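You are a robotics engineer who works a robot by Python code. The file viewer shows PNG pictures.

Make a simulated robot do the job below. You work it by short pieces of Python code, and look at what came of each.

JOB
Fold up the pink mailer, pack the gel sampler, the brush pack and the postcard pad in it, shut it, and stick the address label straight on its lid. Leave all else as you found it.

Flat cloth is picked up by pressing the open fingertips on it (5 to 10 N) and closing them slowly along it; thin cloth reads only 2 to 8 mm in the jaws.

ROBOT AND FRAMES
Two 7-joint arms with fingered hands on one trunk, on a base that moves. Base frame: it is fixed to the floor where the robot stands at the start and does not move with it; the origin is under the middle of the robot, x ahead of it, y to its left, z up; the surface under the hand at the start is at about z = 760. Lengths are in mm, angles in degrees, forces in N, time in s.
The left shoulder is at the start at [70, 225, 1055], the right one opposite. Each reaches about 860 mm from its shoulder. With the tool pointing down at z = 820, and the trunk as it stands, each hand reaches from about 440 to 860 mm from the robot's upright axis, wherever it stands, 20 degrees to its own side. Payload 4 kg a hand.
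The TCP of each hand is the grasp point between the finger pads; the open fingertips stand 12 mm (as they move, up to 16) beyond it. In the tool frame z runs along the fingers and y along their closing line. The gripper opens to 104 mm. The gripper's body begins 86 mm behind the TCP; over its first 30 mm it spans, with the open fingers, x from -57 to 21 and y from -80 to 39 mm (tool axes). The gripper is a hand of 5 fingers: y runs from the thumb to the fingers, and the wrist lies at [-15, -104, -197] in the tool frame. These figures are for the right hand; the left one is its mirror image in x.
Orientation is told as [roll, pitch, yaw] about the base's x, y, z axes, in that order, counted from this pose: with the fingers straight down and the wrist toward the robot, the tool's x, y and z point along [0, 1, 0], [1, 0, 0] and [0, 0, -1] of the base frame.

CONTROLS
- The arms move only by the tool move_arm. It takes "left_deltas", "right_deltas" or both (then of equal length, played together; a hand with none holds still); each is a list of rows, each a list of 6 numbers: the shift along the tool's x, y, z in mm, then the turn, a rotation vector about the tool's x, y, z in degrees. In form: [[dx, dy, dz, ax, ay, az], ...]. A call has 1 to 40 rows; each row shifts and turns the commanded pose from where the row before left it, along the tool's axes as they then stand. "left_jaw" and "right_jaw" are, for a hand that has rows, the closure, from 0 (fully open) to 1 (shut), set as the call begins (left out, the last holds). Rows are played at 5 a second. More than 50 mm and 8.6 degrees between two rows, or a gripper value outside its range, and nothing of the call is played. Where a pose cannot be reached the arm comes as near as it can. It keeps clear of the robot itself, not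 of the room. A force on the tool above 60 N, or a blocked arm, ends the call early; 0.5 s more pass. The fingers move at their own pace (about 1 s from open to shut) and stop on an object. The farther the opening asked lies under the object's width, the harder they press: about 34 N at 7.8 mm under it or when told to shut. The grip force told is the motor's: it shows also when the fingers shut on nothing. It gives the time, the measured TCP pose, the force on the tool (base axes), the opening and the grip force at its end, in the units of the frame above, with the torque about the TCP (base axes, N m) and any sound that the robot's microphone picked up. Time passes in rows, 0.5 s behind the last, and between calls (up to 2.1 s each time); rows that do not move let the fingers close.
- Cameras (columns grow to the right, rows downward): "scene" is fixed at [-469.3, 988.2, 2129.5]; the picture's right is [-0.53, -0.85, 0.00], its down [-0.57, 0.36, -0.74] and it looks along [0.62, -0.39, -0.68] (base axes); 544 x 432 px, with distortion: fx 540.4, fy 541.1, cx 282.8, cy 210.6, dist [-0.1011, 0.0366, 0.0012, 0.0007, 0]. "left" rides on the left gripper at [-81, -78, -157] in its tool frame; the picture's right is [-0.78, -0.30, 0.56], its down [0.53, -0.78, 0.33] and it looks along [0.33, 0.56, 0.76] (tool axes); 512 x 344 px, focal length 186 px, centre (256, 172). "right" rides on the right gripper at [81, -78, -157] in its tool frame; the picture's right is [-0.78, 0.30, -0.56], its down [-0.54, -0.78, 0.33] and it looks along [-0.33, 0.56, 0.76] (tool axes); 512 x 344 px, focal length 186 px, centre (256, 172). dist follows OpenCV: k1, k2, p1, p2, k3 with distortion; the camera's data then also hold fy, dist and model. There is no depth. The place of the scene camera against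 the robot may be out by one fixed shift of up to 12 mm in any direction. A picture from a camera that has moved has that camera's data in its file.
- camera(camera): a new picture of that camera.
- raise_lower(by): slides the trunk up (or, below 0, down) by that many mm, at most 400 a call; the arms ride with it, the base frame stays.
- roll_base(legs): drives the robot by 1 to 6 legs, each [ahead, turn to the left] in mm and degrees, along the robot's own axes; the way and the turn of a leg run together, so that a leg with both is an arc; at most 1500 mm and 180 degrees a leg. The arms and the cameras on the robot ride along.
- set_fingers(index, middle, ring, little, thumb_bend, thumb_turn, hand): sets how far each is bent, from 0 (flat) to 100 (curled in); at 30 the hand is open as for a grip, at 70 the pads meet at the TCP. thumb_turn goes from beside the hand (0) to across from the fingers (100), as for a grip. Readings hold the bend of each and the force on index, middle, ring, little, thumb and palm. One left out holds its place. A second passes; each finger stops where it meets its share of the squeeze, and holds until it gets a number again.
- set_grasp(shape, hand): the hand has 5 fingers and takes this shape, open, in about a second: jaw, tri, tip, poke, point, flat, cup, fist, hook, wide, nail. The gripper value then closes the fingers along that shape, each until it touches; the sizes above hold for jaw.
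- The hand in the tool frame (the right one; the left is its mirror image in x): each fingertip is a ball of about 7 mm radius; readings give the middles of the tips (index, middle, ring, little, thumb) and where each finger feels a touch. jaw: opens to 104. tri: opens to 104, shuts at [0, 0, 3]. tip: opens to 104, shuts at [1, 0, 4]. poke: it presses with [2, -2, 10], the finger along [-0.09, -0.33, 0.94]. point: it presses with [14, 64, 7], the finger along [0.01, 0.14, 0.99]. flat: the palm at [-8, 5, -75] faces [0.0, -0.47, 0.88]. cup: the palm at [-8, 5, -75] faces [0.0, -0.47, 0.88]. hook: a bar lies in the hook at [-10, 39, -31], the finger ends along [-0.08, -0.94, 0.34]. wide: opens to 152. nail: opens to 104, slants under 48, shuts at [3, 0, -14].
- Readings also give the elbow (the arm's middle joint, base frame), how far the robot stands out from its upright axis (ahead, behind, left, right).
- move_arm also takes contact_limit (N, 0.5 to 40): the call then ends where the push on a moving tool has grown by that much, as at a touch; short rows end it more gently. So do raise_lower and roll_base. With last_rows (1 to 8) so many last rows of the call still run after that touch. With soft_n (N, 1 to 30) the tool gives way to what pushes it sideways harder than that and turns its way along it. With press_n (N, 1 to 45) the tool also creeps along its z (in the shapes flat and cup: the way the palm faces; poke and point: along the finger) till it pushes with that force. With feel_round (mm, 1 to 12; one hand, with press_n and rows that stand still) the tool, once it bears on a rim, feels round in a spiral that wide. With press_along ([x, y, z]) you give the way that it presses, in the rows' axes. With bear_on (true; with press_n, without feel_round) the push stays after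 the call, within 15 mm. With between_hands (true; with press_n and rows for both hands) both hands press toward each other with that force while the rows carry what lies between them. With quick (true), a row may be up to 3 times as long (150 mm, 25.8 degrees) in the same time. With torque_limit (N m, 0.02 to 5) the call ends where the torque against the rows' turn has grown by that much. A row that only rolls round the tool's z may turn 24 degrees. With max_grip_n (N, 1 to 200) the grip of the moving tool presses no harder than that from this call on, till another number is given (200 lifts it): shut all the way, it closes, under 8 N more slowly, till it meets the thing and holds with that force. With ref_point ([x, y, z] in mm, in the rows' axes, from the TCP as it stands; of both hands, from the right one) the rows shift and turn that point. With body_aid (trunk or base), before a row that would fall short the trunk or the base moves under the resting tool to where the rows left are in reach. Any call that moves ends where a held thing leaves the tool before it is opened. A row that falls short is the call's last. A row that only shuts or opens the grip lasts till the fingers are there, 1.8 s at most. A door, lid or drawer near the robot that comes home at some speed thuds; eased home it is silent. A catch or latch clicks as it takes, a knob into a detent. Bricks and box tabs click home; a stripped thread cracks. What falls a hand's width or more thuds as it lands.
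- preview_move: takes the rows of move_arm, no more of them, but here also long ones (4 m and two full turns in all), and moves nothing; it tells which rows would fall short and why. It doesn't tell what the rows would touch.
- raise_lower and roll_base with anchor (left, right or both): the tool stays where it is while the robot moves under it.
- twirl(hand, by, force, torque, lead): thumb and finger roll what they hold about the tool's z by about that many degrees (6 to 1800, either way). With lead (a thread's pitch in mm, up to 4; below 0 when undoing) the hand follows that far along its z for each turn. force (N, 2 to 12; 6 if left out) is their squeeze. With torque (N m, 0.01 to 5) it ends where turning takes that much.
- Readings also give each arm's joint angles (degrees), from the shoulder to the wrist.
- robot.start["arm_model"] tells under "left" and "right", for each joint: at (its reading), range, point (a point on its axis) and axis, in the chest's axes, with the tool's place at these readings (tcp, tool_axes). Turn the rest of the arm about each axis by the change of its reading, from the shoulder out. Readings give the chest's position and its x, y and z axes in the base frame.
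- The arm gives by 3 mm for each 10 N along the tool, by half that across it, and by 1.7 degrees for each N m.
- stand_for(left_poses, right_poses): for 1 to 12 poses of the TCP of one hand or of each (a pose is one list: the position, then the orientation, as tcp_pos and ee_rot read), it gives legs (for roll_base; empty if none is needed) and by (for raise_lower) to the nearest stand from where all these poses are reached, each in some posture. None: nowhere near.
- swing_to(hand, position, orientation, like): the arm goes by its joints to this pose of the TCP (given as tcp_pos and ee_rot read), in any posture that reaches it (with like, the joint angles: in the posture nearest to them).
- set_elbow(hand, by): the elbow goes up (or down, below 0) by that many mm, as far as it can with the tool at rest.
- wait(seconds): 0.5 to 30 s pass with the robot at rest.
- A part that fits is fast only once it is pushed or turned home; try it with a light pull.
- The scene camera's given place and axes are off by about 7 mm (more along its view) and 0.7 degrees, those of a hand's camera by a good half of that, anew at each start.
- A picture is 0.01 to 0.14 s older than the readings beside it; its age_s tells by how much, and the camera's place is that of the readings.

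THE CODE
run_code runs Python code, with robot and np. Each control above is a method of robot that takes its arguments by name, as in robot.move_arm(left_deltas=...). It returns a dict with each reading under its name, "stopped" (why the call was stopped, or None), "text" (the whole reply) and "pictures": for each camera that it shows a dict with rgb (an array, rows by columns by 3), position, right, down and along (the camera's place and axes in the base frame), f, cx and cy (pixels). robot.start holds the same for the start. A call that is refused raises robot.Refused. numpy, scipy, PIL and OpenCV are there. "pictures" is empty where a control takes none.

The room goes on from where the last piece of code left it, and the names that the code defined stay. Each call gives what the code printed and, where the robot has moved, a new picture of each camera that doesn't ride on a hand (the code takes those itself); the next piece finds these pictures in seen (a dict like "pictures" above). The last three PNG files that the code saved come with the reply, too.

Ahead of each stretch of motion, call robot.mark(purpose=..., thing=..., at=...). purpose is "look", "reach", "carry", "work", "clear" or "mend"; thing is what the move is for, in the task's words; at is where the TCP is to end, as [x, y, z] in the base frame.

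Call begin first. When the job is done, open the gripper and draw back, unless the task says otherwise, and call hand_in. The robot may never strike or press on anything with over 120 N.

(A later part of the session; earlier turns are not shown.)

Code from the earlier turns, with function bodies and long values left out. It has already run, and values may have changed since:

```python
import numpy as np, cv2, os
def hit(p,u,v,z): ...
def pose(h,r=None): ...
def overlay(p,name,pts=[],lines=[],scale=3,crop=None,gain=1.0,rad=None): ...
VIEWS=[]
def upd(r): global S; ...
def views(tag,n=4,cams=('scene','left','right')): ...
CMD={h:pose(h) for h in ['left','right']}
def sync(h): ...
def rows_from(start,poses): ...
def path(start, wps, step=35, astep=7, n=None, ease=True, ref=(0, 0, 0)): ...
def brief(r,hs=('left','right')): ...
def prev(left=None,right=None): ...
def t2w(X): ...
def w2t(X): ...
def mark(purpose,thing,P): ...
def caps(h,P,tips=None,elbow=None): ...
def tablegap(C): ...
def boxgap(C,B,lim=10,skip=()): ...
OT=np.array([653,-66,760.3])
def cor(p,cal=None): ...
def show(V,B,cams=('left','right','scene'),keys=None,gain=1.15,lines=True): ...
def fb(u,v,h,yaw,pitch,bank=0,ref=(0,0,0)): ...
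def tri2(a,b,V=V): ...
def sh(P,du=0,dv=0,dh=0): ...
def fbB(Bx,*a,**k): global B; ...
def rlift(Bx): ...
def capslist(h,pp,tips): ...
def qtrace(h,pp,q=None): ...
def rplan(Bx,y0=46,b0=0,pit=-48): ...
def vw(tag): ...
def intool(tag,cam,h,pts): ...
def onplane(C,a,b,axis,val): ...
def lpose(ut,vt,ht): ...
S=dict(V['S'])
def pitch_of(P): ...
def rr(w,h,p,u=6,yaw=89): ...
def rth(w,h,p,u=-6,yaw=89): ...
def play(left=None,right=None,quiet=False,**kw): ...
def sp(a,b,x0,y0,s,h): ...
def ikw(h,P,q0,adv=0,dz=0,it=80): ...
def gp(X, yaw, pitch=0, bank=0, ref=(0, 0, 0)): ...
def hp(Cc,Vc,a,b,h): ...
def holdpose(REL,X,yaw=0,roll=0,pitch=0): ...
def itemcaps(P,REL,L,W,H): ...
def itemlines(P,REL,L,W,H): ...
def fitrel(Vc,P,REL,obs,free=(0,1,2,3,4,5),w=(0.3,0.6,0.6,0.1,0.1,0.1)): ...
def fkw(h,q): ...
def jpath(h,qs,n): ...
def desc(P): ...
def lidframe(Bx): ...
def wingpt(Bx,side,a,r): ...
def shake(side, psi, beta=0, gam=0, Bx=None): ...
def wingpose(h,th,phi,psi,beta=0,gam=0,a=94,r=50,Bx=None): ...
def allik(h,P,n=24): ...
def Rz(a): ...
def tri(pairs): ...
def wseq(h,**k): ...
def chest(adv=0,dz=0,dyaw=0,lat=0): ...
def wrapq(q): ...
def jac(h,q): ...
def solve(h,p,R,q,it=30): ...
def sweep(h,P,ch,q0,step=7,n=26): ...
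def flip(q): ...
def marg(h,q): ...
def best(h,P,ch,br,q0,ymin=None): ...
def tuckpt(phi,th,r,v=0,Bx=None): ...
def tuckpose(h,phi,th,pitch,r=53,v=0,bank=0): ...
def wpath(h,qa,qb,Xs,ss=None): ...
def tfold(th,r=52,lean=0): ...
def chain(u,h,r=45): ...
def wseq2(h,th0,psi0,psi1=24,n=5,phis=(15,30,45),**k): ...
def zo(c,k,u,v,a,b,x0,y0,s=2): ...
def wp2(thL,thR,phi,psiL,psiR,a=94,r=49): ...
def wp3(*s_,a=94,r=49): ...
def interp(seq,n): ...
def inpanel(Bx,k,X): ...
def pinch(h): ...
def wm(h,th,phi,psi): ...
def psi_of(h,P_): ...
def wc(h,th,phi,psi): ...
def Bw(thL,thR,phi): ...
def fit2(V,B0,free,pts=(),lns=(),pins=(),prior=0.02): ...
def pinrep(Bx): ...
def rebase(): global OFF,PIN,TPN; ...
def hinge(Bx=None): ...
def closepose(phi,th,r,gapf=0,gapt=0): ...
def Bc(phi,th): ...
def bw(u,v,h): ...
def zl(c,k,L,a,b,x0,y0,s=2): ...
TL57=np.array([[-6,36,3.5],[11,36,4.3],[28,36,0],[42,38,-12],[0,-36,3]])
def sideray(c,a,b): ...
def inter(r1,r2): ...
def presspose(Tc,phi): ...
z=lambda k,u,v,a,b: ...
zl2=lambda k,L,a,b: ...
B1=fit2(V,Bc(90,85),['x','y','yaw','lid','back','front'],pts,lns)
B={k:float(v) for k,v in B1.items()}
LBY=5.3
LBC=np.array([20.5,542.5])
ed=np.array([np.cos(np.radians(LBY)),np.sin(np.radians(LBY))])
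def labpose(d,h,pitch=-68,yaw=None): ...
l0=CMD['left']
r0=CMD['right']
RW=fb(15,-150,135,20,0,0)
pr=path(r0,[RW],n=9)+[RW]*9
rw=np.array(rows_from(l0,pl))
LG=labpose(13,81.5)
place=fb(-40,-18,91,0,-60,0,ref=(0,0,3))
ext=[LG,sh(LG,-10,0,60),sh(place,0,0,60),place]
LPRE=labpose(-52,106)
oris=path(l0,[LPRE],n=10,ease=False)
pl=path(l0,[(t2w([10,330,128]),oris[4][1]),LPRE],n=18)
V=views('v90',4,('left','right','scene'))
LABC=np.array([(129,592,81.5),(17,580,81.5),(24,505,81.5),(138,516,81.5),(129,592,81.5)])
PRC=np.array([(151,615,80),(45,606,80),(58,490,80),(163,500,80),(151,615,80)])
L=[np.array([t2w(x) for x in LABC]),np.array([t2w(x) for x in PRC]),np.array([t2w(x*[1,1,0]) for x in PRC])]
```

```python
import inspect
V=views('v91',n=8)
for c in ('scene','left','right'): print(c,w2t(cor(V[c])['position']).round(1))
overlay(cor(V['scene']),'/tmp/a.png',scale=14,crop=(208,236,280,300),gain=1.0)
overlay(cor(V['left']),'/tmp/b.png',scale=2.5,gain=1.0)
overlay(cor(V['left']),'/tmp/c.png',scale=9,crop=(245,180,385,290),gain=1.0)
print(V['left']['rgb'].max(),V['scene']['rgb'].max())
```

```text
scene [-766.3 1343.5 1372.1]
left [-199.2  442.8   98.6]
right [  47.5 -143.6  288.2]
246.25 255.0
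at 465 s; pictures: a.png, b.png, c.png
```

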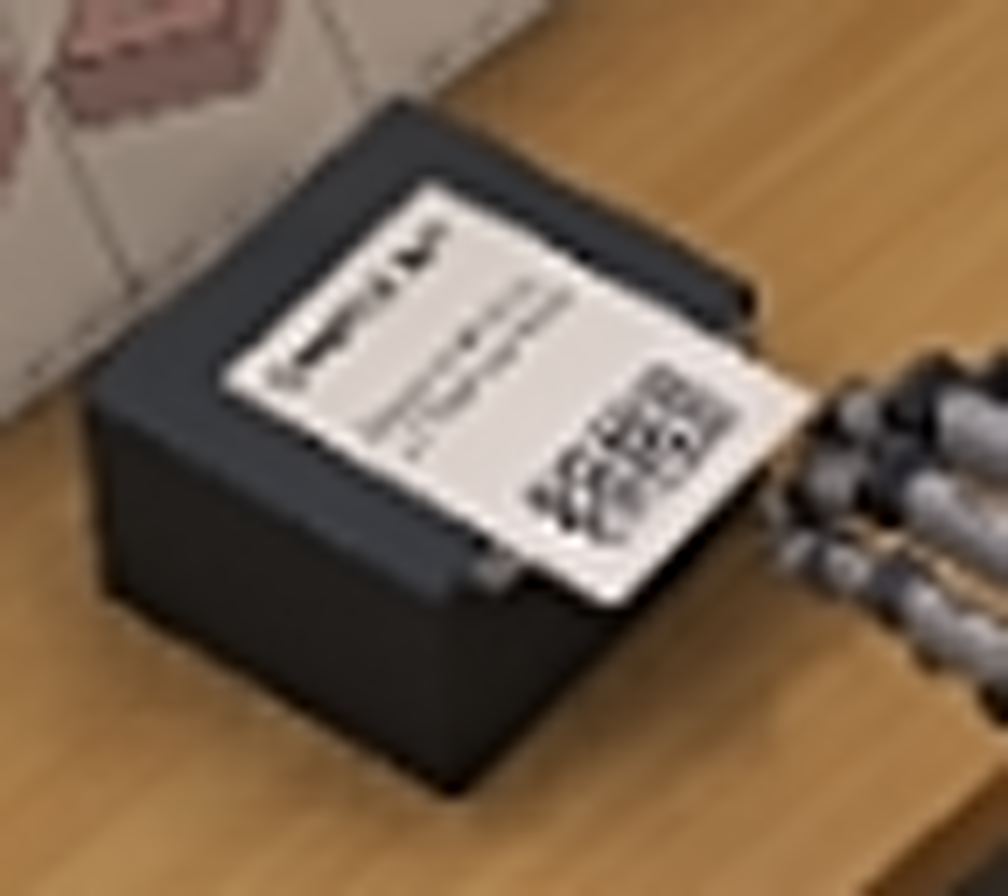

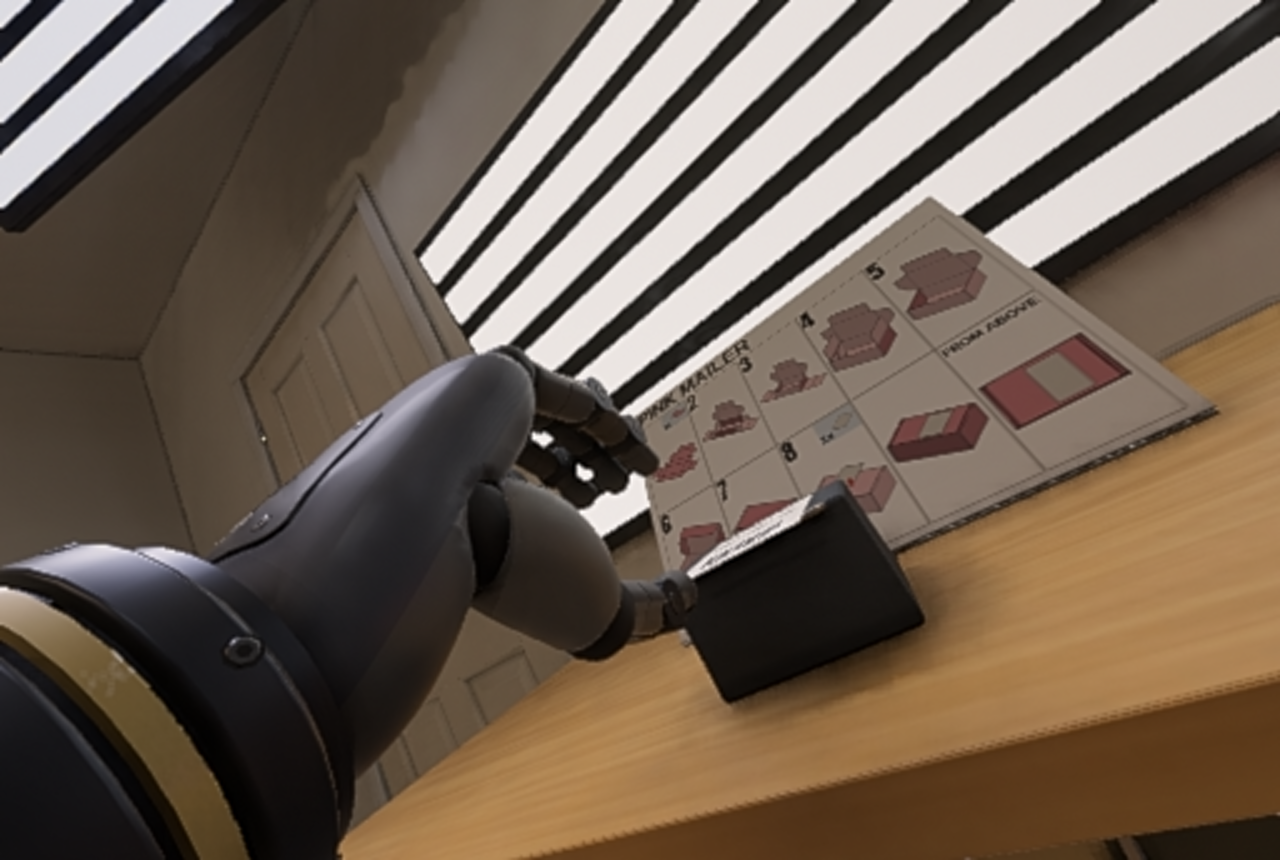

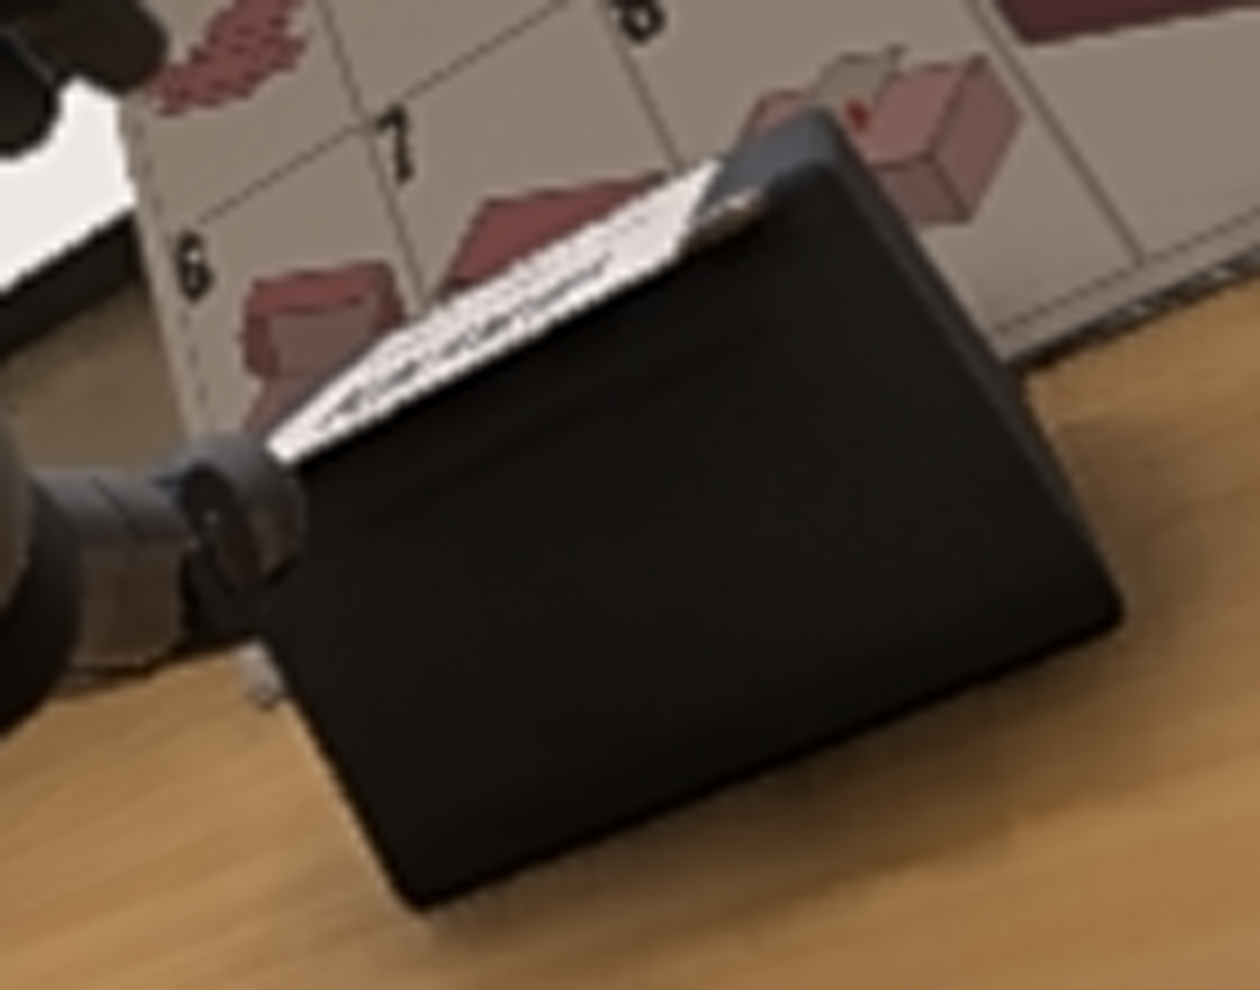

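```python
Cs,Cl=cor(V['scene']),cor(V['left'])
ps=lambda a,b:((a+.5)/14-.5+208,(b+.5)/14-.5+236)
pl=lambda a,b:((a+.5)/9-.5+245,(b+.5)/9-.5+180)
for n,s_,l_ in (('farR',(432,180),(722,159)),('nearR',(822,405),(675,260)),('farL',(222,378),(402,324)),('botFL',(455,802),(415,915)),('topFR',(758,295),(828,172))):
    X,e=tri([(Cs,ps(*s_)),(Cl,pl(*l_))]);print(n,w2t(X).round(1),np.round(e,1))
for h in (68,72,76,80):
    Q=np.array([w2t(hit(Cs,*ps(*a),OT[2]+h)) for a in ((432,180),(222,378),(610,610),(822,405))])
    print(h,Q[:,:2].round(1).tolist(),[round(np.linalg.norm(Q[i]-Q[(i+1)%4]),1) for i in range(4)])
print('printer foot scene',[w2t(hit(Cs,*ps(*a),OT[2])).round(1) for a in ((455,802),(105,595))])
print('printer foot left',[w2t(hit(Cl,*pl(*a),OT[2])).round(1) for a in ((415,915),(1128,622))])
overlay(Cl,'/tmp/a.png',scale=10,crop=(320,120,470,220),gain=1.5)
```

```text
farR [141.7 511.2  75.9] [1.2 1.2]
nearR [ 26.7 501.1  74.5] [1.9 1.9]
farL [135.8 585.7  76.2] [3.2 3.2]
botFL [ 53.8 599.9   1.3] [2.1 2.1]
topFR [ 62.1 484.2  72.1] [1.8 1.8]
68 [[146.5, 507.5], [139.0, 584.3], [24.1, 575.7], [29.5, 499.1]] [np.float64(77.2), np.float64(115.3), np.float64(76.8), np.float64(117.3)]
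72 [[143.7, 510.1], [136.3, 586.7], [21.6, 578.0], [27.1, 501.7]] [np.float64(76.9), np.float64(114.9), np.float64(76.6), np.float64(116.9)]
76 [[140.9, 512.6], [133.5, 589.0], [19.2, 580.4], [24.6, 504.2]] [np.float64(76.7), np.float64(114.6), np.float64(76.3), np.float64(116.6)]
80 [[138.1, 515.2], [130.7, 591.3], [16.8, 582.7], [22.2, 506.8]] [np.float64(76.5), np.float64(114.2), np.float64(76.1), np.float64(116.2)]
printer foot scene [array([ 52.6, 601. ,   0. ]), array([158. , 611.2,   0. ])]
printer foot left [array([ 61.8, 602.9,   0. ]), array([ 73.3, 484.4,   0. ])]
at 465 s; pictures: a.png
```

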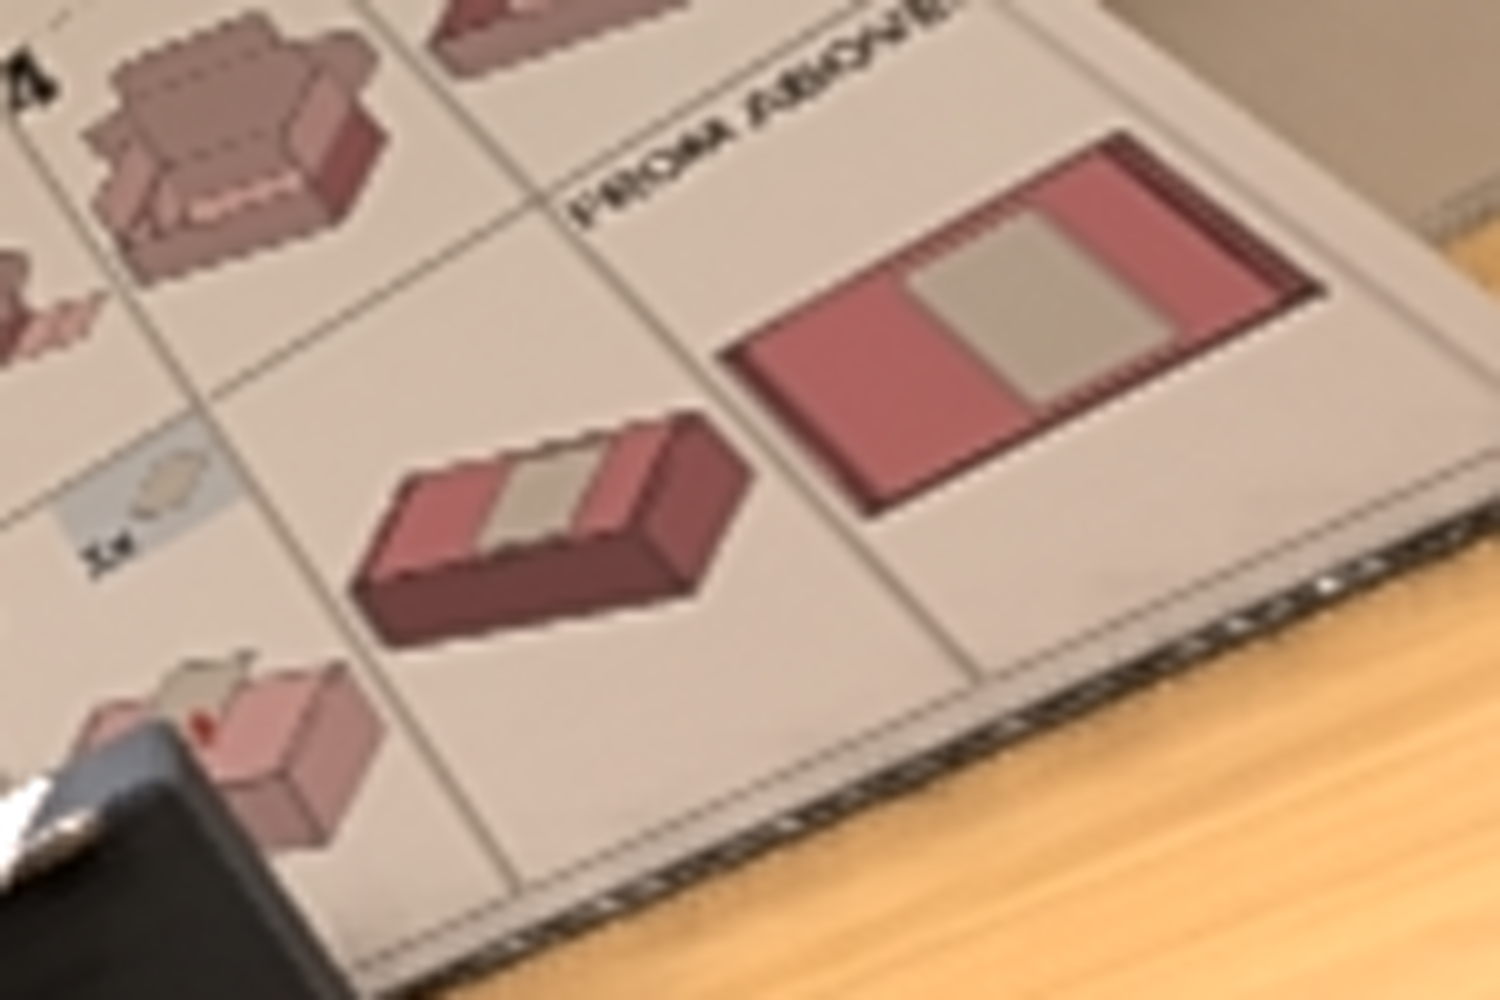

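```python
print([k for k in S if k.startswith('left')])
for k in S:
    if k.startswith('left') and ('finger' in k or 'touch' in k or 'shape' in k or 'bend' in k): print(k,S[k])
seen_=set()
for Vv in VIEWS:
    s=Vv['S']
    for h in ('left','right'):
        t=np.array(s[h+'_fingertips'])
        if t[0,1]-t[4,1]<24:
            key=tuple(t.round(0).ravel())
            if key in seen_: continue
            seen_.add(key)
            print(Vv['tag'],h,t.round(1).tolist(),[ (k[len(h)+1:],s[k]) for k in s if k.startswith(h) and ('bend' in k or 'force' in k and 'finger' in k or 'shape' in k or 'grip' in k)])
```

```text
[11.8, 12.2, 1.6], [28.7, 11.5, -1.5], [41.8, 10.9, -12.8], [-0.5, -4.6, 2.4]] [('shape', 'jaw'), ('bend', [66.0, 67.0, 68.0, 70.0, 70.0, 100.0]), ('finger forces', [16.9, 9.0, 3.9, 0.3, 29.4, 0.0])]
v16 left [[-6.7, 12.7, 3.6], [10.4, 12.8, 2.3], [28.7, 11.5, -1.5], [41.8, 10.9, -12.8], [-0.5, -4.6, 2.4]] [('shape', 'jaw'), ('bend', [66.0, 67.0, 68.0, 70.0, 70.0, 100.0]), ('finger forces', [16.4, 9.6, 3.8, 0.5, 29.4, 0.0])]
v17 left [[-6.7, 12.7, 3.6], [9.8, 11.7, 1.8], [28.7, 11.5, -1.5], [41.8, 10.9, -12.8], [-0.5, -4.6, 2.4]] [('shape', 'jaw'), ('bend', [66.0, 67.0, 68.0, 70.0, 70.0, 100.0]), ('finger forces', [16.2, 9.5, 3.6, 0.1, 29.6, 0.1])]
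v20 left [[-5.7, 7.9, 4.2], [12.4, 4.9, 2.9], [27.3, 3.2, -1.2], [42.9, 2.1, -12.1], [-1.0, -6.1, 2.5]] [('shape', 'jaw'), ('bend', [70.0, 71.0, 71.0, 71.0, 70.0, 100.0]), ('finger forces', [9.8, 3.9, 0.7, 0.1, 14.4, 0.0])]
v21 left [[-5.6, 7.2, 4.2], [11.1, 4.1, 2.6], [27.7, 1.1, -0.8], [42.9, 2.1, -12.1], [-1.0, -6.1, 2.5]] [('shape', 'jaw'), ('bend', [70.0, 71.0, 72.0, 71.0, 70.0, 100.0]), ('finger forces', [12.1, 4.9, 0.2, 0.0, 20.0, 0.1])]
v22 left [[-5.4, 10.2, 3.9], [11.1, 4.1, 2.6], [27.7, 1.1, -0.8], [42.9, 2.1, -12.1], [-2.8, -3.6, 2.5]] [('shape', 'jaw'), ('bend', [67.0, 71.0, 72.0, 71.0, 72.0, 100.0]), ('finger forces', [15.2, 4.1, 0.0, 0.0, 15.6, 0.1])]
v24 left [[-5.4, 10.2, 3.9], [11.1, 4.1, 2.6], [27.7, 1.1, -0.8], [42.9, 2.1, -12.1], [-2.1, -4.2, 1.5]] [('shape', 'jaw'), ('bend', [67.0, 71.0, 72.0, 71.0, 72.0, 100.0]), ('finger forces', [15.7, 4.4, 0.1, 0.1, 16.2, 0.0])]
v26 left [[-6.7, 10.5, 4.1], [12.0, 3.2, 2.8], [27.7, 1.1, -0.8], [42.9, 2.1, -12.1], [-2.1, -4.2, 1.5]] [('shape', 'jaw'), ('bend', [67.0, 71.0, 72.0, 71.0, 70.0, 100.0]), ('finger forces', [15.4, 4.4, 0.0, 0.0, 16.2, 0.1])]
v27 left [[-4.8, 6.7, 2.8], [11.7, 2.1, 2.0], [27.7, 1.1, -0.8], [42.9, 2.1, -12.1], [-0.8, -7.0, 3.0]] [('shape', 'jaw'), ('bend', [70.0, 72.0, 72.0, 71.0, 71.0, 100.0]), ('finger forces', [48.7, 1.5, 0.0, 0.0, 17.6, 0.1])]
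v28 left [[-6.1, 9.6, 3.5], [11.5, 2.9, 2.0], [27.7, 1.1, -0.8], [42.9, 2.1, -12.1], [-3.0, -4.9, 2.3]] [('shape', 'jaw'), ('bend', [69.0, 71.0, 72.0, 71.0, 72.0, 100.0]), ('finger forces', [15.7, 3.7, 0.0, 0.0, 15.3, 0.1])]
v42 right [[5.4, 11.2, 2.6], [-11.9, 10.3, 2.6], [-27.1, 12.1, -0.6], [-41.9, 9.5, -13.0], [1.3, -9.3, 1.9]] [('shape', 'wide'), ('bend', [69.0, 69.0, 67.0, 70.0, 66.0, 100.0]), ('finger forces', [7.4, 3.1, 0.0, 0.3, 10.6, 0.0])]
v43 right [[4.4, 8.4, 2.4], [-11.4, 8.9, 1.7], [-27.1, 11.4, -0.9], [-41.9, 9.5, -13.0], [0.2, -10.4, 1.4]] [('shape', 'wide'), ('bend', [70.0, 70.0, 68.0, 70.0, 66.0, 100.0]), ('finger forces', [7.9, 3.6, 0.0, 0.2, 16.1, 0.0])]
v44 right [[4.4, 8.4, 2.4], [-11.4, 8.9, 1.7], [-26.8, 9.8, -1.7], [-41.9, 9.5, -13.0], [-0.9, -10.2, 1.7]] [('shape', 'wide'), ('bend', [70.0, 70.0, 69.0, 70.0, 66.0, 100.0]), ('finger forces', [8.5, 3.3, 0.1, 0.0, 13.5, 0.0])]
v46 right [[4.4, 8.4, 2.4], [-11.4, 9.1, 2.6], [-26.8, 9.8, -1.7], [-41.9, 9.5, -13.0], [-0.9, -10.2, 1.7]] [('shape', 'wide'), ('bend', [70.0, 70.0, 69.0, 70.0, 66.0, 100.0]), ('finger forces', [7.7, 2.8, 0.2, 0.0, 11.9, 0.0])]
v48 right [[7.3, 8.6, 3.1], [-11.4, 9.1, 2.6], [-27.5, 8.4, -0.3], [-41.9, 9.5, -13.0], [0.0, -10.3, 3.3]] [('shape', 'wide'), ('bend', [70.0, 69.0, 70.0, 70.0, 67.0, 100.0]), ('finger forces', [7.6, 3.3, 1.7, 0.1, 11.9, 0.0])]
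v66 right [[5.6, 4.0, 4.2], [-11.6, 3.6, 3.4], [-28.3, 4.2, 1.2], [-43.4, 8.3, -11.6], [0.2, -10.5, 2.7]] [('shape', 'wide'), ('bend', [70.0, 71.0, 71.0, 70.0, 68.0, 100.0]), ('finger forces', [3.8, 1.0, 2.1, 0.8, 8.0, 0.1])]
v67 right [[6.0, 4.1, 5.2], [-10.4, 5.3, 3.3], [-28.1, 5.6, 1.7], [-43.2, 7.9, -12.9], [-0.7, -7.5, 1.3]] [('shape', 'wide'), ('bend', [69.0, 71.0, 71.0, 71.0, 69.0, 100.0]), ('finger forces', [5.5, 3.7, 3.3, 0.1, 6.5, 0.0])]
v68 right [[5.5, 4.8, 4.1], [-10.4, 5.3, 3.3], [-28.0, 3.8, 0.4], [-43.2, 7.9, -12.9], [0.4, -8.5, 2.8]] [('shape', 'wide'), ('bend', [70.0, 71.0, 71.0, 71.0, 69.0, 100.0]), ('finger forces', [5.0, 3.6, 2.7, 0.0, 6.2, 0.0])]
v69 right [[6.8, 5.2, 3.8], [-10.9, 6.3, 2.9], [-28.0, 3.8, 0.4], [-43.2, 7.9, -12.9], [0.1, -10.4, 2.8]] [('shape', 'wide'), ('bend', [69.0, 71.0, 71.0, 71.0, 68.0, 100.0]), ('finger forces', [7.3, 8.5, 4.2, 0.0, 9.8, 0.0])]
v74 left [[-6.6, 13.8, 2.3], [11.4, 13.3, 1.5], [28.2, 36.3, -0.1], [42.9, 37.8, -12.1], [-3.0, 0.0, 0.7]] [('shape', 'fingers'), ('bend', [67.0, 68.0, 48.0, 48.0, 76.0, 100.0]), ('finger forces', [4.4, 4.3, 0.0, 0.0, 9.2, 0.0])]
v74 right [[5.9, 11.9, 2.1], [-10.9, 12.5, 1.4], [-27.8, 36.6, 0.1], [-43.7, 40.0, -12.2], [4.4, -1.0, -0.1]] [('shape', 'fingers'), ('bend', [68.0, 68.0, 48.0, 46.0, 73.0, 100.0]), ('finger forces', [3.4, 3.8, 0.0, 0.1, 7.1, 0.0])]
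v75 left [[-6.6, 13.8, 2.3], [12.1, 13.9, -0.9], [28.2, 36.3, -0.1], [42.9, 37.8, -12.1], [1.7, -0.2, 0.5]] [('shape', 'fingers'), ('bend', [67.0, 68.0, 48.0, 48.0, 75.0, 100.0]), ('finger forces', [5.1, 5.0, 0.0, 0.0, 7.8, 0.0])]
v75 right [[6.8, 17.0, 3.2], [-12.7, 18.3, 1.7], [-27.8, 36.6, 0.1], [-41.7, 37.7, -11.8], [-0.1, 6.3, -3.5]] [('shape', 'fingers'), ('bend', [63.0, 63.0, 48.0, 48.0, 78.0, 100.0]), ('finger forces', [7.2, 7.7, 0.0, 0.0, 12.8, 0.0])]
v76 left [[-7.3, 13.0, 1.8], [12.1, 13.9, -0.9], [28.2, 36.3, -0.1], [42.9, 37.8, -12.1], [2.1, -1.4, 1.0]] [('shape', 'fingers'), ('bend', [67.0, 68.0, 48.0, 48.0, 75.0, 100.0]), ('finger forces', [4.8, 6.3, 0.0, 0.1, 8.4, 0.1])]
v76 right [[7.2, 17.5, 3.0], [-12.7, 18.3, 1.7], [-27.8, 36.6, 0.1], [-41.7, 37.7, -11.8], [0.1, 6.0, -1.9]] [('shape', 'fingers'), ('bend', [62.0, 63.0, 48.0, 48.0, 78.0, 100.0]), ('finger forces', [8.0, 7.8, 0.0, 0.0, 12.9, 0.1])]
v77 left [[-6.3, 12.3, 2.0], [10.9, 13.6, -1.1], [28.2, 36.3, -0.1], [42.9, 37.8, -12.1], [0.7, -2.1, 0.5]] [('shape', 'fingers'), ('bend', [69.0, 68.0, 48.0, 48.0, 76.0, 100.0]), ('finger forces', [6.4, 11.9, 0.1, 0.1, 13.2, 0.0])]
v77 right [[7.2, 13.6, 2.3], [-11.4, 14.9, 0.9], [-27.8, 36.6, 0.1], [-41.7, 37.7, -11.8], [-1.2, -4.2, -0.2]] [('shape', 'fingers'), ('bend', [66.0, 66.0, 48.0, 48.0, 73.0, 100.0]), ('finger forces', [5.9, 10.1, 0.1, 0.1, 10.8, 0.1])]
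v78 left [[-8.0, 15.9, 2.7], [11.3, 16.5, 0.5], [28.2, 36.3, -0.1], [42.9, 37.8, -12.1], [1.4, -0.9, -1.6]] [('shape', 'fingers'), ('bend', [67.0, 65.0, 48.0, 48.0, 76.0, 100.0]), ('finger forces', [9.6, 7.3, 0.1, 0.0, 11.7, 0.0])]
v78 right [[7.6, 14.7, 1.9], [-11.6, 15.2, 0.9], [-27.8, 36.6, 0.1], [-41.7, 37.7, -11.8], [-0.8, -2.2, -0.6]] [('shape', 'fingers'), ('bend', [66.0, 66.0, 48.0, 48.0, 74.0, 100.0]), ('finger forces', [8.5, 4.7, 0.0, 0.0, 9.2, 0.0])]
v79 right [[7.6, 14.7, 1.9], [-12.1, 13.9, 1.2], [-27.8, 36.6, 0.1], [-41.7, 37.7, -11.8], [-1.0, -1.3, -0.1]] [('shape', 'fingers'), ('bend', [66.0, 67.0, 48.0, 48.0, 74.0, 100.0]), ('finger forces', [6.4, 4.1, 0.0, 0.0, 8.0, 0.1])]
v81 left [[-5.0, 1.2, -1.4], [10.7, 4.5, -1.2], [28.2, 36.3, -0.1], [41.7, 39.1, -12.1], [1.0, -9.3, 3.2]] [('shape', 'fingers'), ('bend', [73.0, 72.0, 47.0, 47.0, 68.0, 100.0]), ('finger forces', [13.9, 6.7, 0.0, 0.0, 18.4, 0.0])]
v81 right [[4.9, 3.7, -0.1], [-6.7, 6.0, -1.8], [-26.6, 36.7, 0.8], [-41.9, 39.3, -11.9], [3.0, -9.0, 3.2]] [('shape', 'fingers'), ('bend', [72.0, 72.0, 47.0, 47.0, 70.0, 100.0]), ('finger forces', [11.6, 7.5, 0.1, 0.0, 15.5, 0.0])]
v82 left [[-6.3, 5.2, 0.0], [10.8, 6.4, 0.4], [28.2, 36.3, -0.1], [41.7, 39.1, -12.1], [3.8, -6.1, 1.7]] [('shape', 'fingers'), ('bend', [72.0, 71.0, 47.0, 47.0, 69.0, 100.0]), ('finger forces', [14.1, 6.1, 0.0, 0.0, 16.4, 0.1])]
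v82 right [[6.7, 6.2, 0.2], [-9.5, 7.3, 3.6], [-26.6, 36.7, 0.8], [-41.9, 39.3, -11.9], [-2.0, -6.9, 3.2]] [('shape', 'fingers'), ('bend', [72.0, 70.0, 47.0, 47.0, 71.0, 100.0]), ('finger forces', [12.4, 7.5, 0.1, 0.1, 16.2, 0.0])]
v83 left [[-6.1, 3.9, 0.2], [10.8, 6.4, 0.4], [28.2, 36.3, -0.1], [41.7, 39.1, -12.1], [3.0, -8.4, 2.4]] [('shape', 'fingers'), ('bend', [72.0, 71.0, 47.0, 47.0, 69.0, 100.0]), ('finger forces', [11.2, 6.0, 0.0, 0.0, 16.8, 0.0])]
at 465 s; pictures: none, as the robot has not moved
```

```python
LBC=np.array([23.0,540.5]);LBY=4.6;ed=np.array([np.cos(np.radians(LBY)),np.sin(np.radians(LBY))])
sync('left')
G=labpose(14,77)
print(w2t(G[0]).round(1),tablegap(caps('left',G)))
L1=path(CMD['left'],[G],step=18)
prev(L1)
for pit in (-68,-64):
    PL=fb(-37.5,-18.5,92,0,pit,0,ref=(0,0,3))
    Lc=path(CMD['left'],[G,labpose(4,112),gp([30,300,135],-3,pit,0,ref=(0,0,3)),fb(-42,20,125,0,pit,0,ref=(0,0,3)),PL],step=45)
    prev(Lc)
    tips=np.array([[-6,4,0],[11,5,0],[28,36,0],[42,38,-12],[0,-9,3.]])
    print(pit,tablegap(caps('left',PL,tips)),boxgap(caps('left',PL,tips),B))
print(S['left_joint_angles'] if 'left_joint_angles' in S else [k for k in S if 'joint' in k])
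print([ (j['range']) for j in robot.start['arm_model']['left']['joints']] if isinstance(robot.start['arm_model']['left'],dict) and 'joints' in robot.start['arm_model']['left'] else list(robot.start['arm_model']['left']))
```

```text
[ 34.2 541.4  78.1] (np.float64(42.9), 'thumb')
preview 7 rows: every row is in reach
left fingertips at the last pose, as now bent (base frame): [[540.0, 461.0, 863.0], [534.0, 477.0, 863.0], [525.0, 491.0, 865.0], [509.0, 501.0, 871.0], [517.0, 459.0, 810.0]]
preview 20 rows: every row is in reach
left fingertips at the last pose, as now bent (base frame): [[781.0, -106.0, 878.0], [779.0, -89.0, 878.0], [773.0, -74.0, 880.0], [761.0, -61.0, 887.0], [759.0, -104.0, 825.0]]
-68 (np.float64(46.8), 'flange') front/thumb:5.4 lid/thumb:4 tuck/thumb:7.6
preview 20 rows: every row is in reach
left fingertips at the last pose, as now bent (base frame): [[783.0, -106.0, 877.0], [780.0, -89.0, 877.0], [775.0, -74.0, 879.0], [763.0, -61.0, 886.0], [756.0, -104.0, 826.0]]
-64 (np.float64(58.0), 'flange') front/thumb:7.8 lid/thumb:4.3 tuck/thumb:9.1
['left_joint angles', 'right_joint angles', "left joints allow a turn about the tool's z of", "right joints allow a turn about the tool's z of"]
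['at', 'range', 'point', 'axis', 'slides', 'tcp', 'tool_axes']
at 465 s; pictures: scene
```

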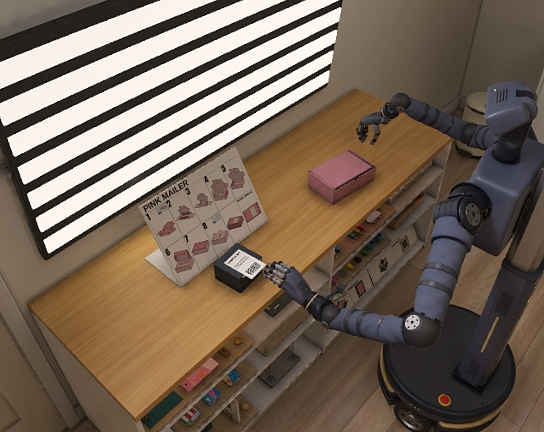

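```python
mark('reach','address label',G)
r=play(L1,max_grip_n=8)
V=views('v92',n=6,cams=('scene','left'))
Cl=cor(V['left'])
def labrect(C,yaw,h,L=115,W=76.5):
    e=np.array([np.cos(np.radians(yaw)),np.sin(np.radians(yaw))]);n=np.array([-e[1],e[0]])
    Q=[C+n*W/2,C-n*W/2,C-n*W/2+e*L,C+n*W/2+e*L,C+n*W/2];return [t2w([q[0],q[1],h]) for q in Q]
p,R=pose('left',S);tp=[p+R@np.array(t) for t in S['left_fingertips']]
print([w2t(t).round(1).tolist() for t in tp])
overlay(Cl,'/tmp/a.png',pts=tp,lines=[labrect(LBC,LBY,75)],scale=7,crop=(200,110,380,260),rad=7,gain=1.3)
overlay(cor(V['scene']),'/tmp/b.png',pts=tp,lines=[labrect(LBC,LBY,75)],scale=12,crop=(208,236,290,300),rad=7)
```

```text
t 466.9 stopped None
  left tcp [524.8 462.8 838. ] T [ 33.9 543.1  77.7] err [-0.3  1.7 -0.4] 0.3 F [ 0.2  1.  -0.2] w 41.1 ff [0.0, 0.0, 0.0, 0.0, 0.0, 0.1] q [-11, 66, -22, 83, -105, -49, 173]
  right tcp [ 839.8 -226.6  893.2] T [ 131.  -208.7  132.9] err [ 1.6 -1.3 -2.1] 0.4 F [ 0.5 -0.1 -1.1] w 25.3 ff [0.0, 0.0, 0.0, 0.0, 0.1, 0.0] q [50, 37, -39, 95, 43, -81, 25]
   left joints allow a turn about the tool's z of [80.0, -230.0]
[[48.4, 538.4, 101.8], [47.1, 556.2, 101.8], [42.6, 571.0, 104.2], [30.4, 584.9, 111.2], [25.9, 543.0, 49.6]]
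at 467 s; pictures: scene, a.png, b.png
```

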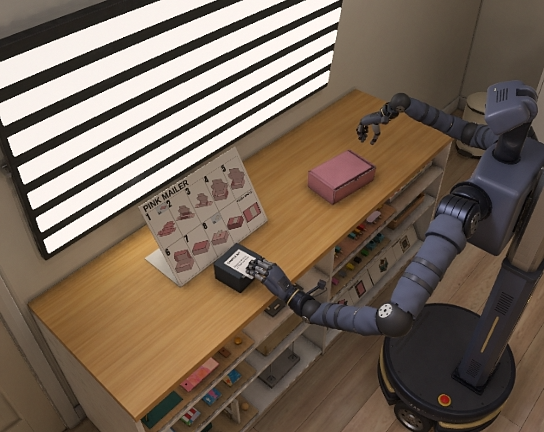

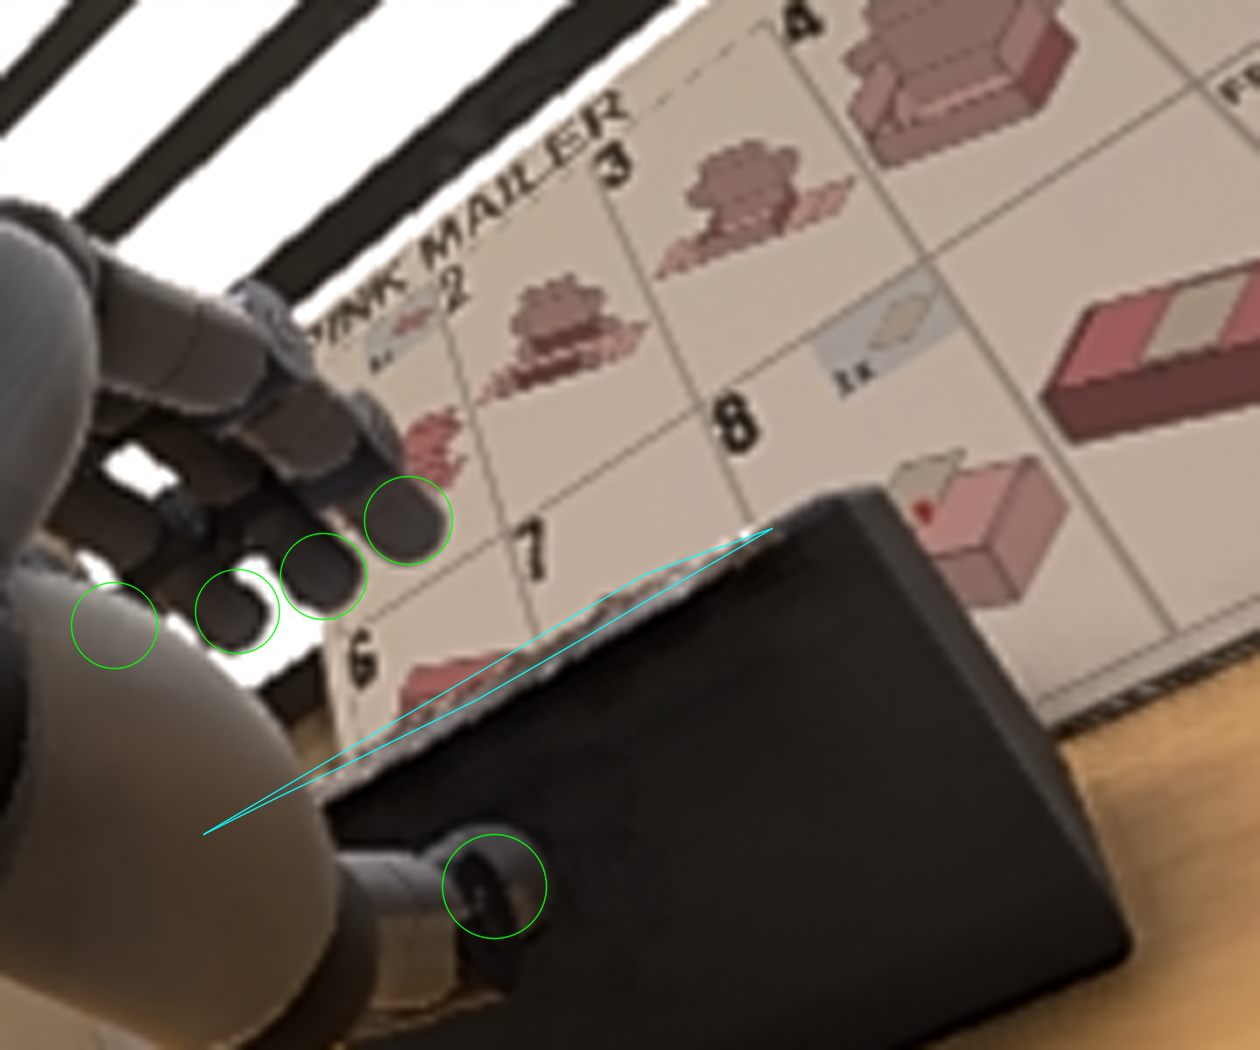

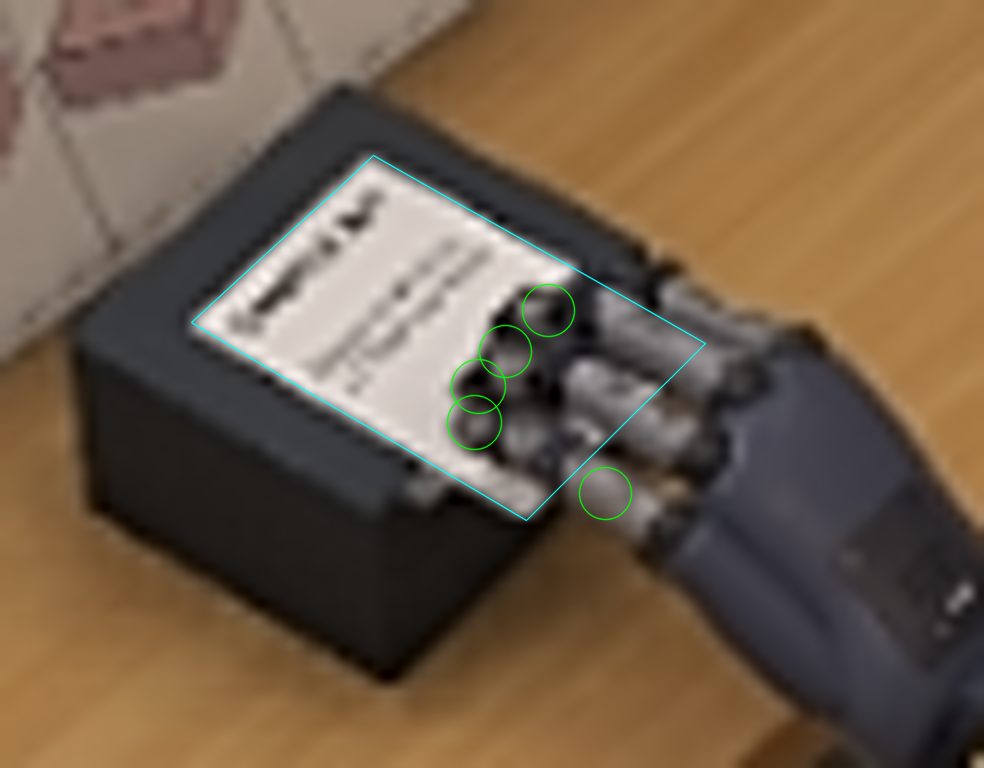

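```python
r=upd(robot.set_fingers(hand='left',index=75,middle=72,thumb_bend=69));brief(r)
print(S['left_fingertips'],S['left_bend'],S['left_finger forces'],[ (k,S[k]) for k in S if 'touch' in k and k.startswith('left')],S.get('sound'))
V=views('v93',n=6,cams=('scene','left'))
Cl=cor(V['left'])
p,R=pose('left',S);tp=[p+R@np.array(t) for t in S['left_fingertips']]
print([w2t(t).round(1).tolist() for t in tp])
overlay(Cl,'/tmp/a.png',pts=tp,lines=[labrect(LBC,LBY,74)],scale=7,crop=(200,110,380,260),rad=7,gain=1.3)
overlay(cor(V['scene']),'/tmp/b.png',pts=tp,lines=[labrect(LBC,LBY,75)],scale=12,crop=(208,236,290,300),rad=7)
```

```text
t 468.2 stopped None
  left tcp [524.5 462.7 837.7] T [ 33.6 543.1  77.4] err [-0.6  1.7 -0.7] 0.3 F [0.3 0.5 0.5] w 6.5 ff [0.0, 0.0, 0.0, 0.1, 0.1, 0.0] q [-11, 66, -22, 83, -105, -49, 173]
  right tcp [ 839.8 -226.7  893.2] T [ 130.9 -208.8  132.9] err [ 1.5 -1.4 -2.1] 0.5 F [-0.5  0.5 -0.1] w 25.3 ff [0.0, 0.0, 0.1, 0.1, 0.0, 0.0] q [50, 37, -39, 95, 43, -81, 25]
   left_mean force [0.05, -0.08, -0.13]
   right_mean force [0.08, -0.05, -0.33]
[[-6.6, 11.7, 2.0], [12.7, 18.6, 4.8], [27.1, 28.7, 0.3], [42.0, 31.1, -12.5], [-1.7, -9.1, 2.8]] [69.0, 61.0, 54.0, 54.0, 69.0, 100.0] [0.0, 0.0, 0.0, 0.1, 0.1, 0.0] [] None
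[[40.4, 537.0, 87.5], [43.9, 556.7, 92.8], [42.3, 571.0, 103.9], [30.1, 584.9, 110.9], [32.9, 541.3, 67.9]]
at 468 s; pictures: scene, a.png, b.png
```

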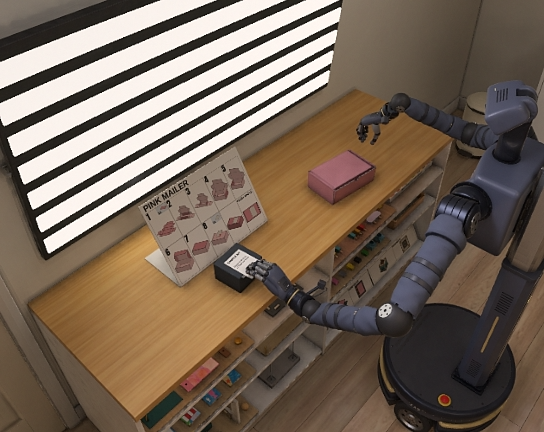

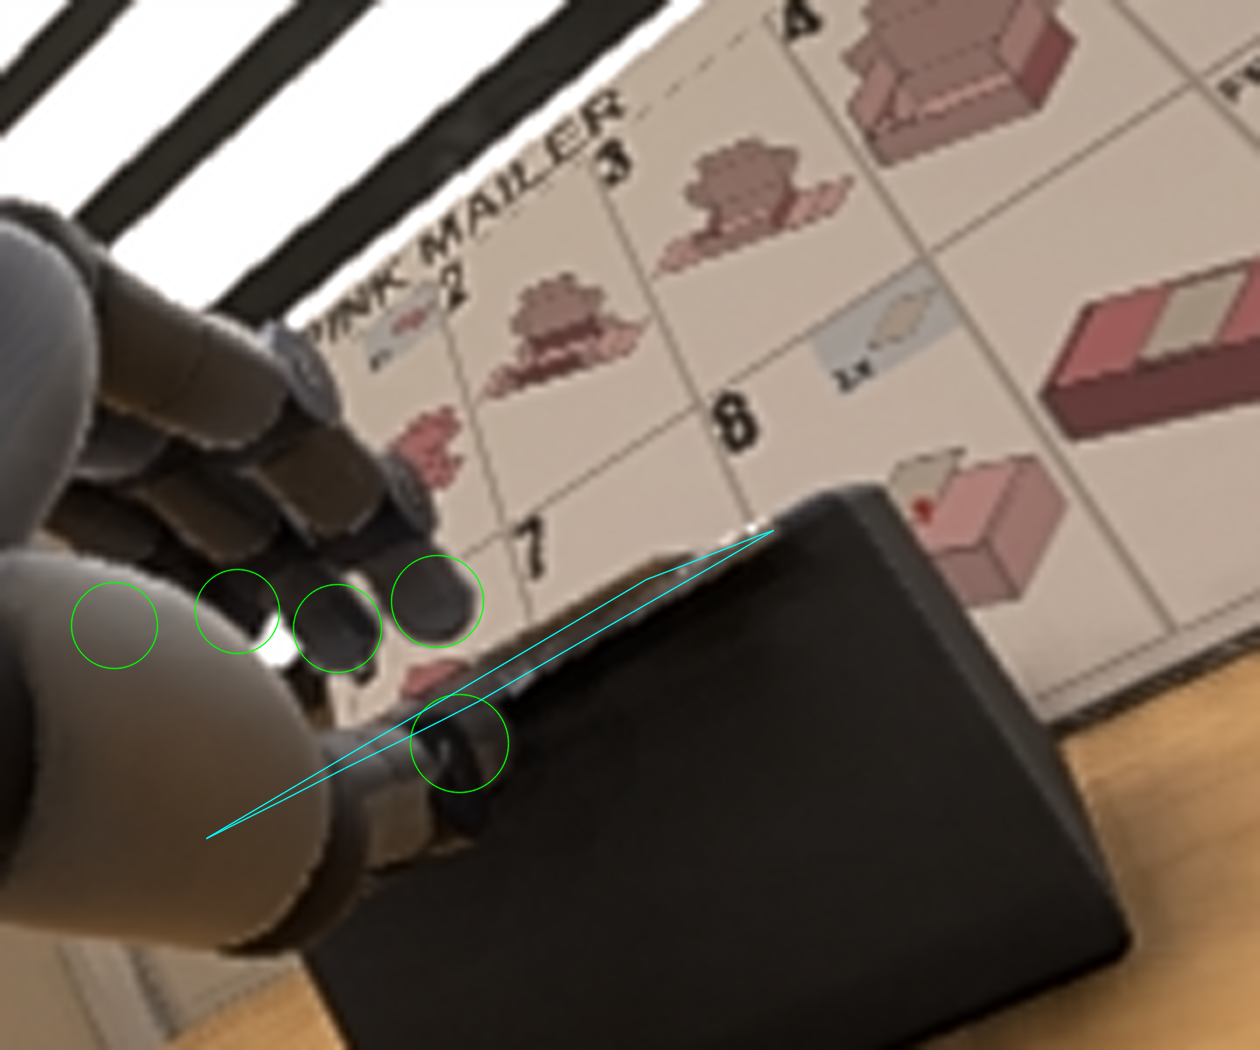

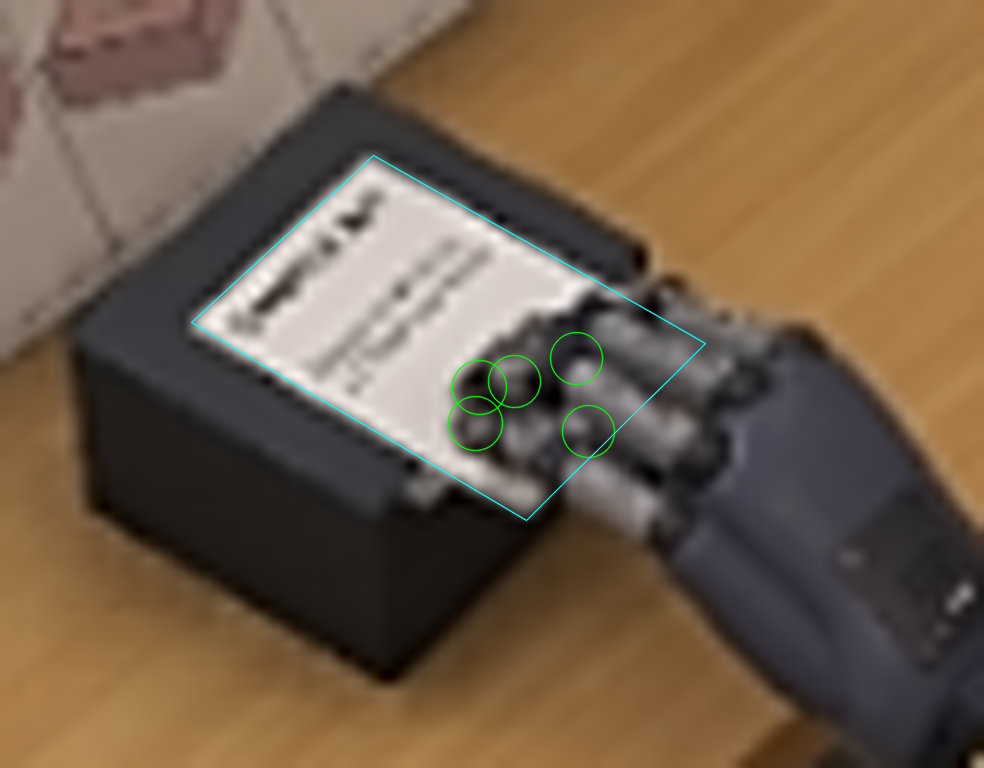

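```python
r=upd(robot.wait(seconds=0.6));print(r['text'][:1500])
print(S['left_fingertips'],S['left_bend'],S['left_finger forces'])
```

```text
time: 468.8
left_tcp_pos: [524.5, 462.6, 837.8]
left_ee_rot: [-0.1, -67.9, 22.2]
left_contact_force: [0.1, -0.2, -0.3]
left_mean force: [-0.04, 0.2, -0.34]
left_wrist_torque: [0.04, -0.01, -0.01]
left_width: 0.0
left_grasp_force: 0.2
left_shape: fingers
left_bend: [72.0, 68.0, 54.0, 54.0, 69.0, 100.0]
left_finger forces: [0.7, 0.0, 0.0, 0.0, 0.3, 0.0]
left_fingertips: [[-6.4, 4.2, 0.0], [10.4, 10.7, 2.6], [27.1, 28.7, 0.3], [42.0, 31.1, -12.5], [-1.7, -9.1, 2.8]]
left_touch: [[-6.3, -1.0, 2.0], -, -, -, -]
left_joint angles: [-10.8, 66.2, -22.2, 82.7, -104.7, -49.3, 172.7]
left_elbow: [75.5, 307.0, 995.1]
right_tcp_pos: [839.8, -226.8, 893.2]
right_ee_rot: [0.1, 0.5, 28.5]
right_contact_force: [0.6, 0.0, -0.4]
right_mean force: [-0.16, -0.09, 0.57]
right_wrist_torque: [-0.01, 0.03, 0.0]
right_width: 25.3
right_grasp_force: 0.1
right_shape: wide
right_bend: [61.0, 61.0, 61.0, 61.0, 60.0, 100.0]
right_finger forces: [0.0, 0.0, 0.0, 0.0, 0.0, 0.0]
right_fingertips: [[6.0, 18.4, 3.6], [-11.1, 19.6, 3.5], [-27.3, 19.3, -0.5], [-42.0, 21.6, -12.2], [0.1, -19.9, 3.6]]
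right_joint angles: [50.2, 36.7, -38.6, 95.3, 42.9, -80.8, 24.6]
right_elbow: [574.7, -514.1, 972.3]
trunk travel left (down, up): [-630.0, 310.0]
robot x, y, heading: [175.9, -211.8, 17.8]
stands out: [686.0, 270.0, 597.0, 493.0]
chest position: [176.6, -211.5, 1136.7]
chest axes: [[0.952, 0.3061, -0.0001], [-0.3061, 0.952, -0.0001], [0.0001, 0.0001, 1.0]]
[[-6.4, 4.2, 0.0], [10.4, 10.7, 2.6], [27.1, 28.7, 0.3], [42.0, 31.1, -12.5], [-1.7, -9.1, 2.8]] [72.0, 68.0, 54.0, 54.0, 69.0, 100.0] [0.7, 0.0, 0.0, 0.0, 0.3, 0.0]
at 469 s; pictures: scene
```

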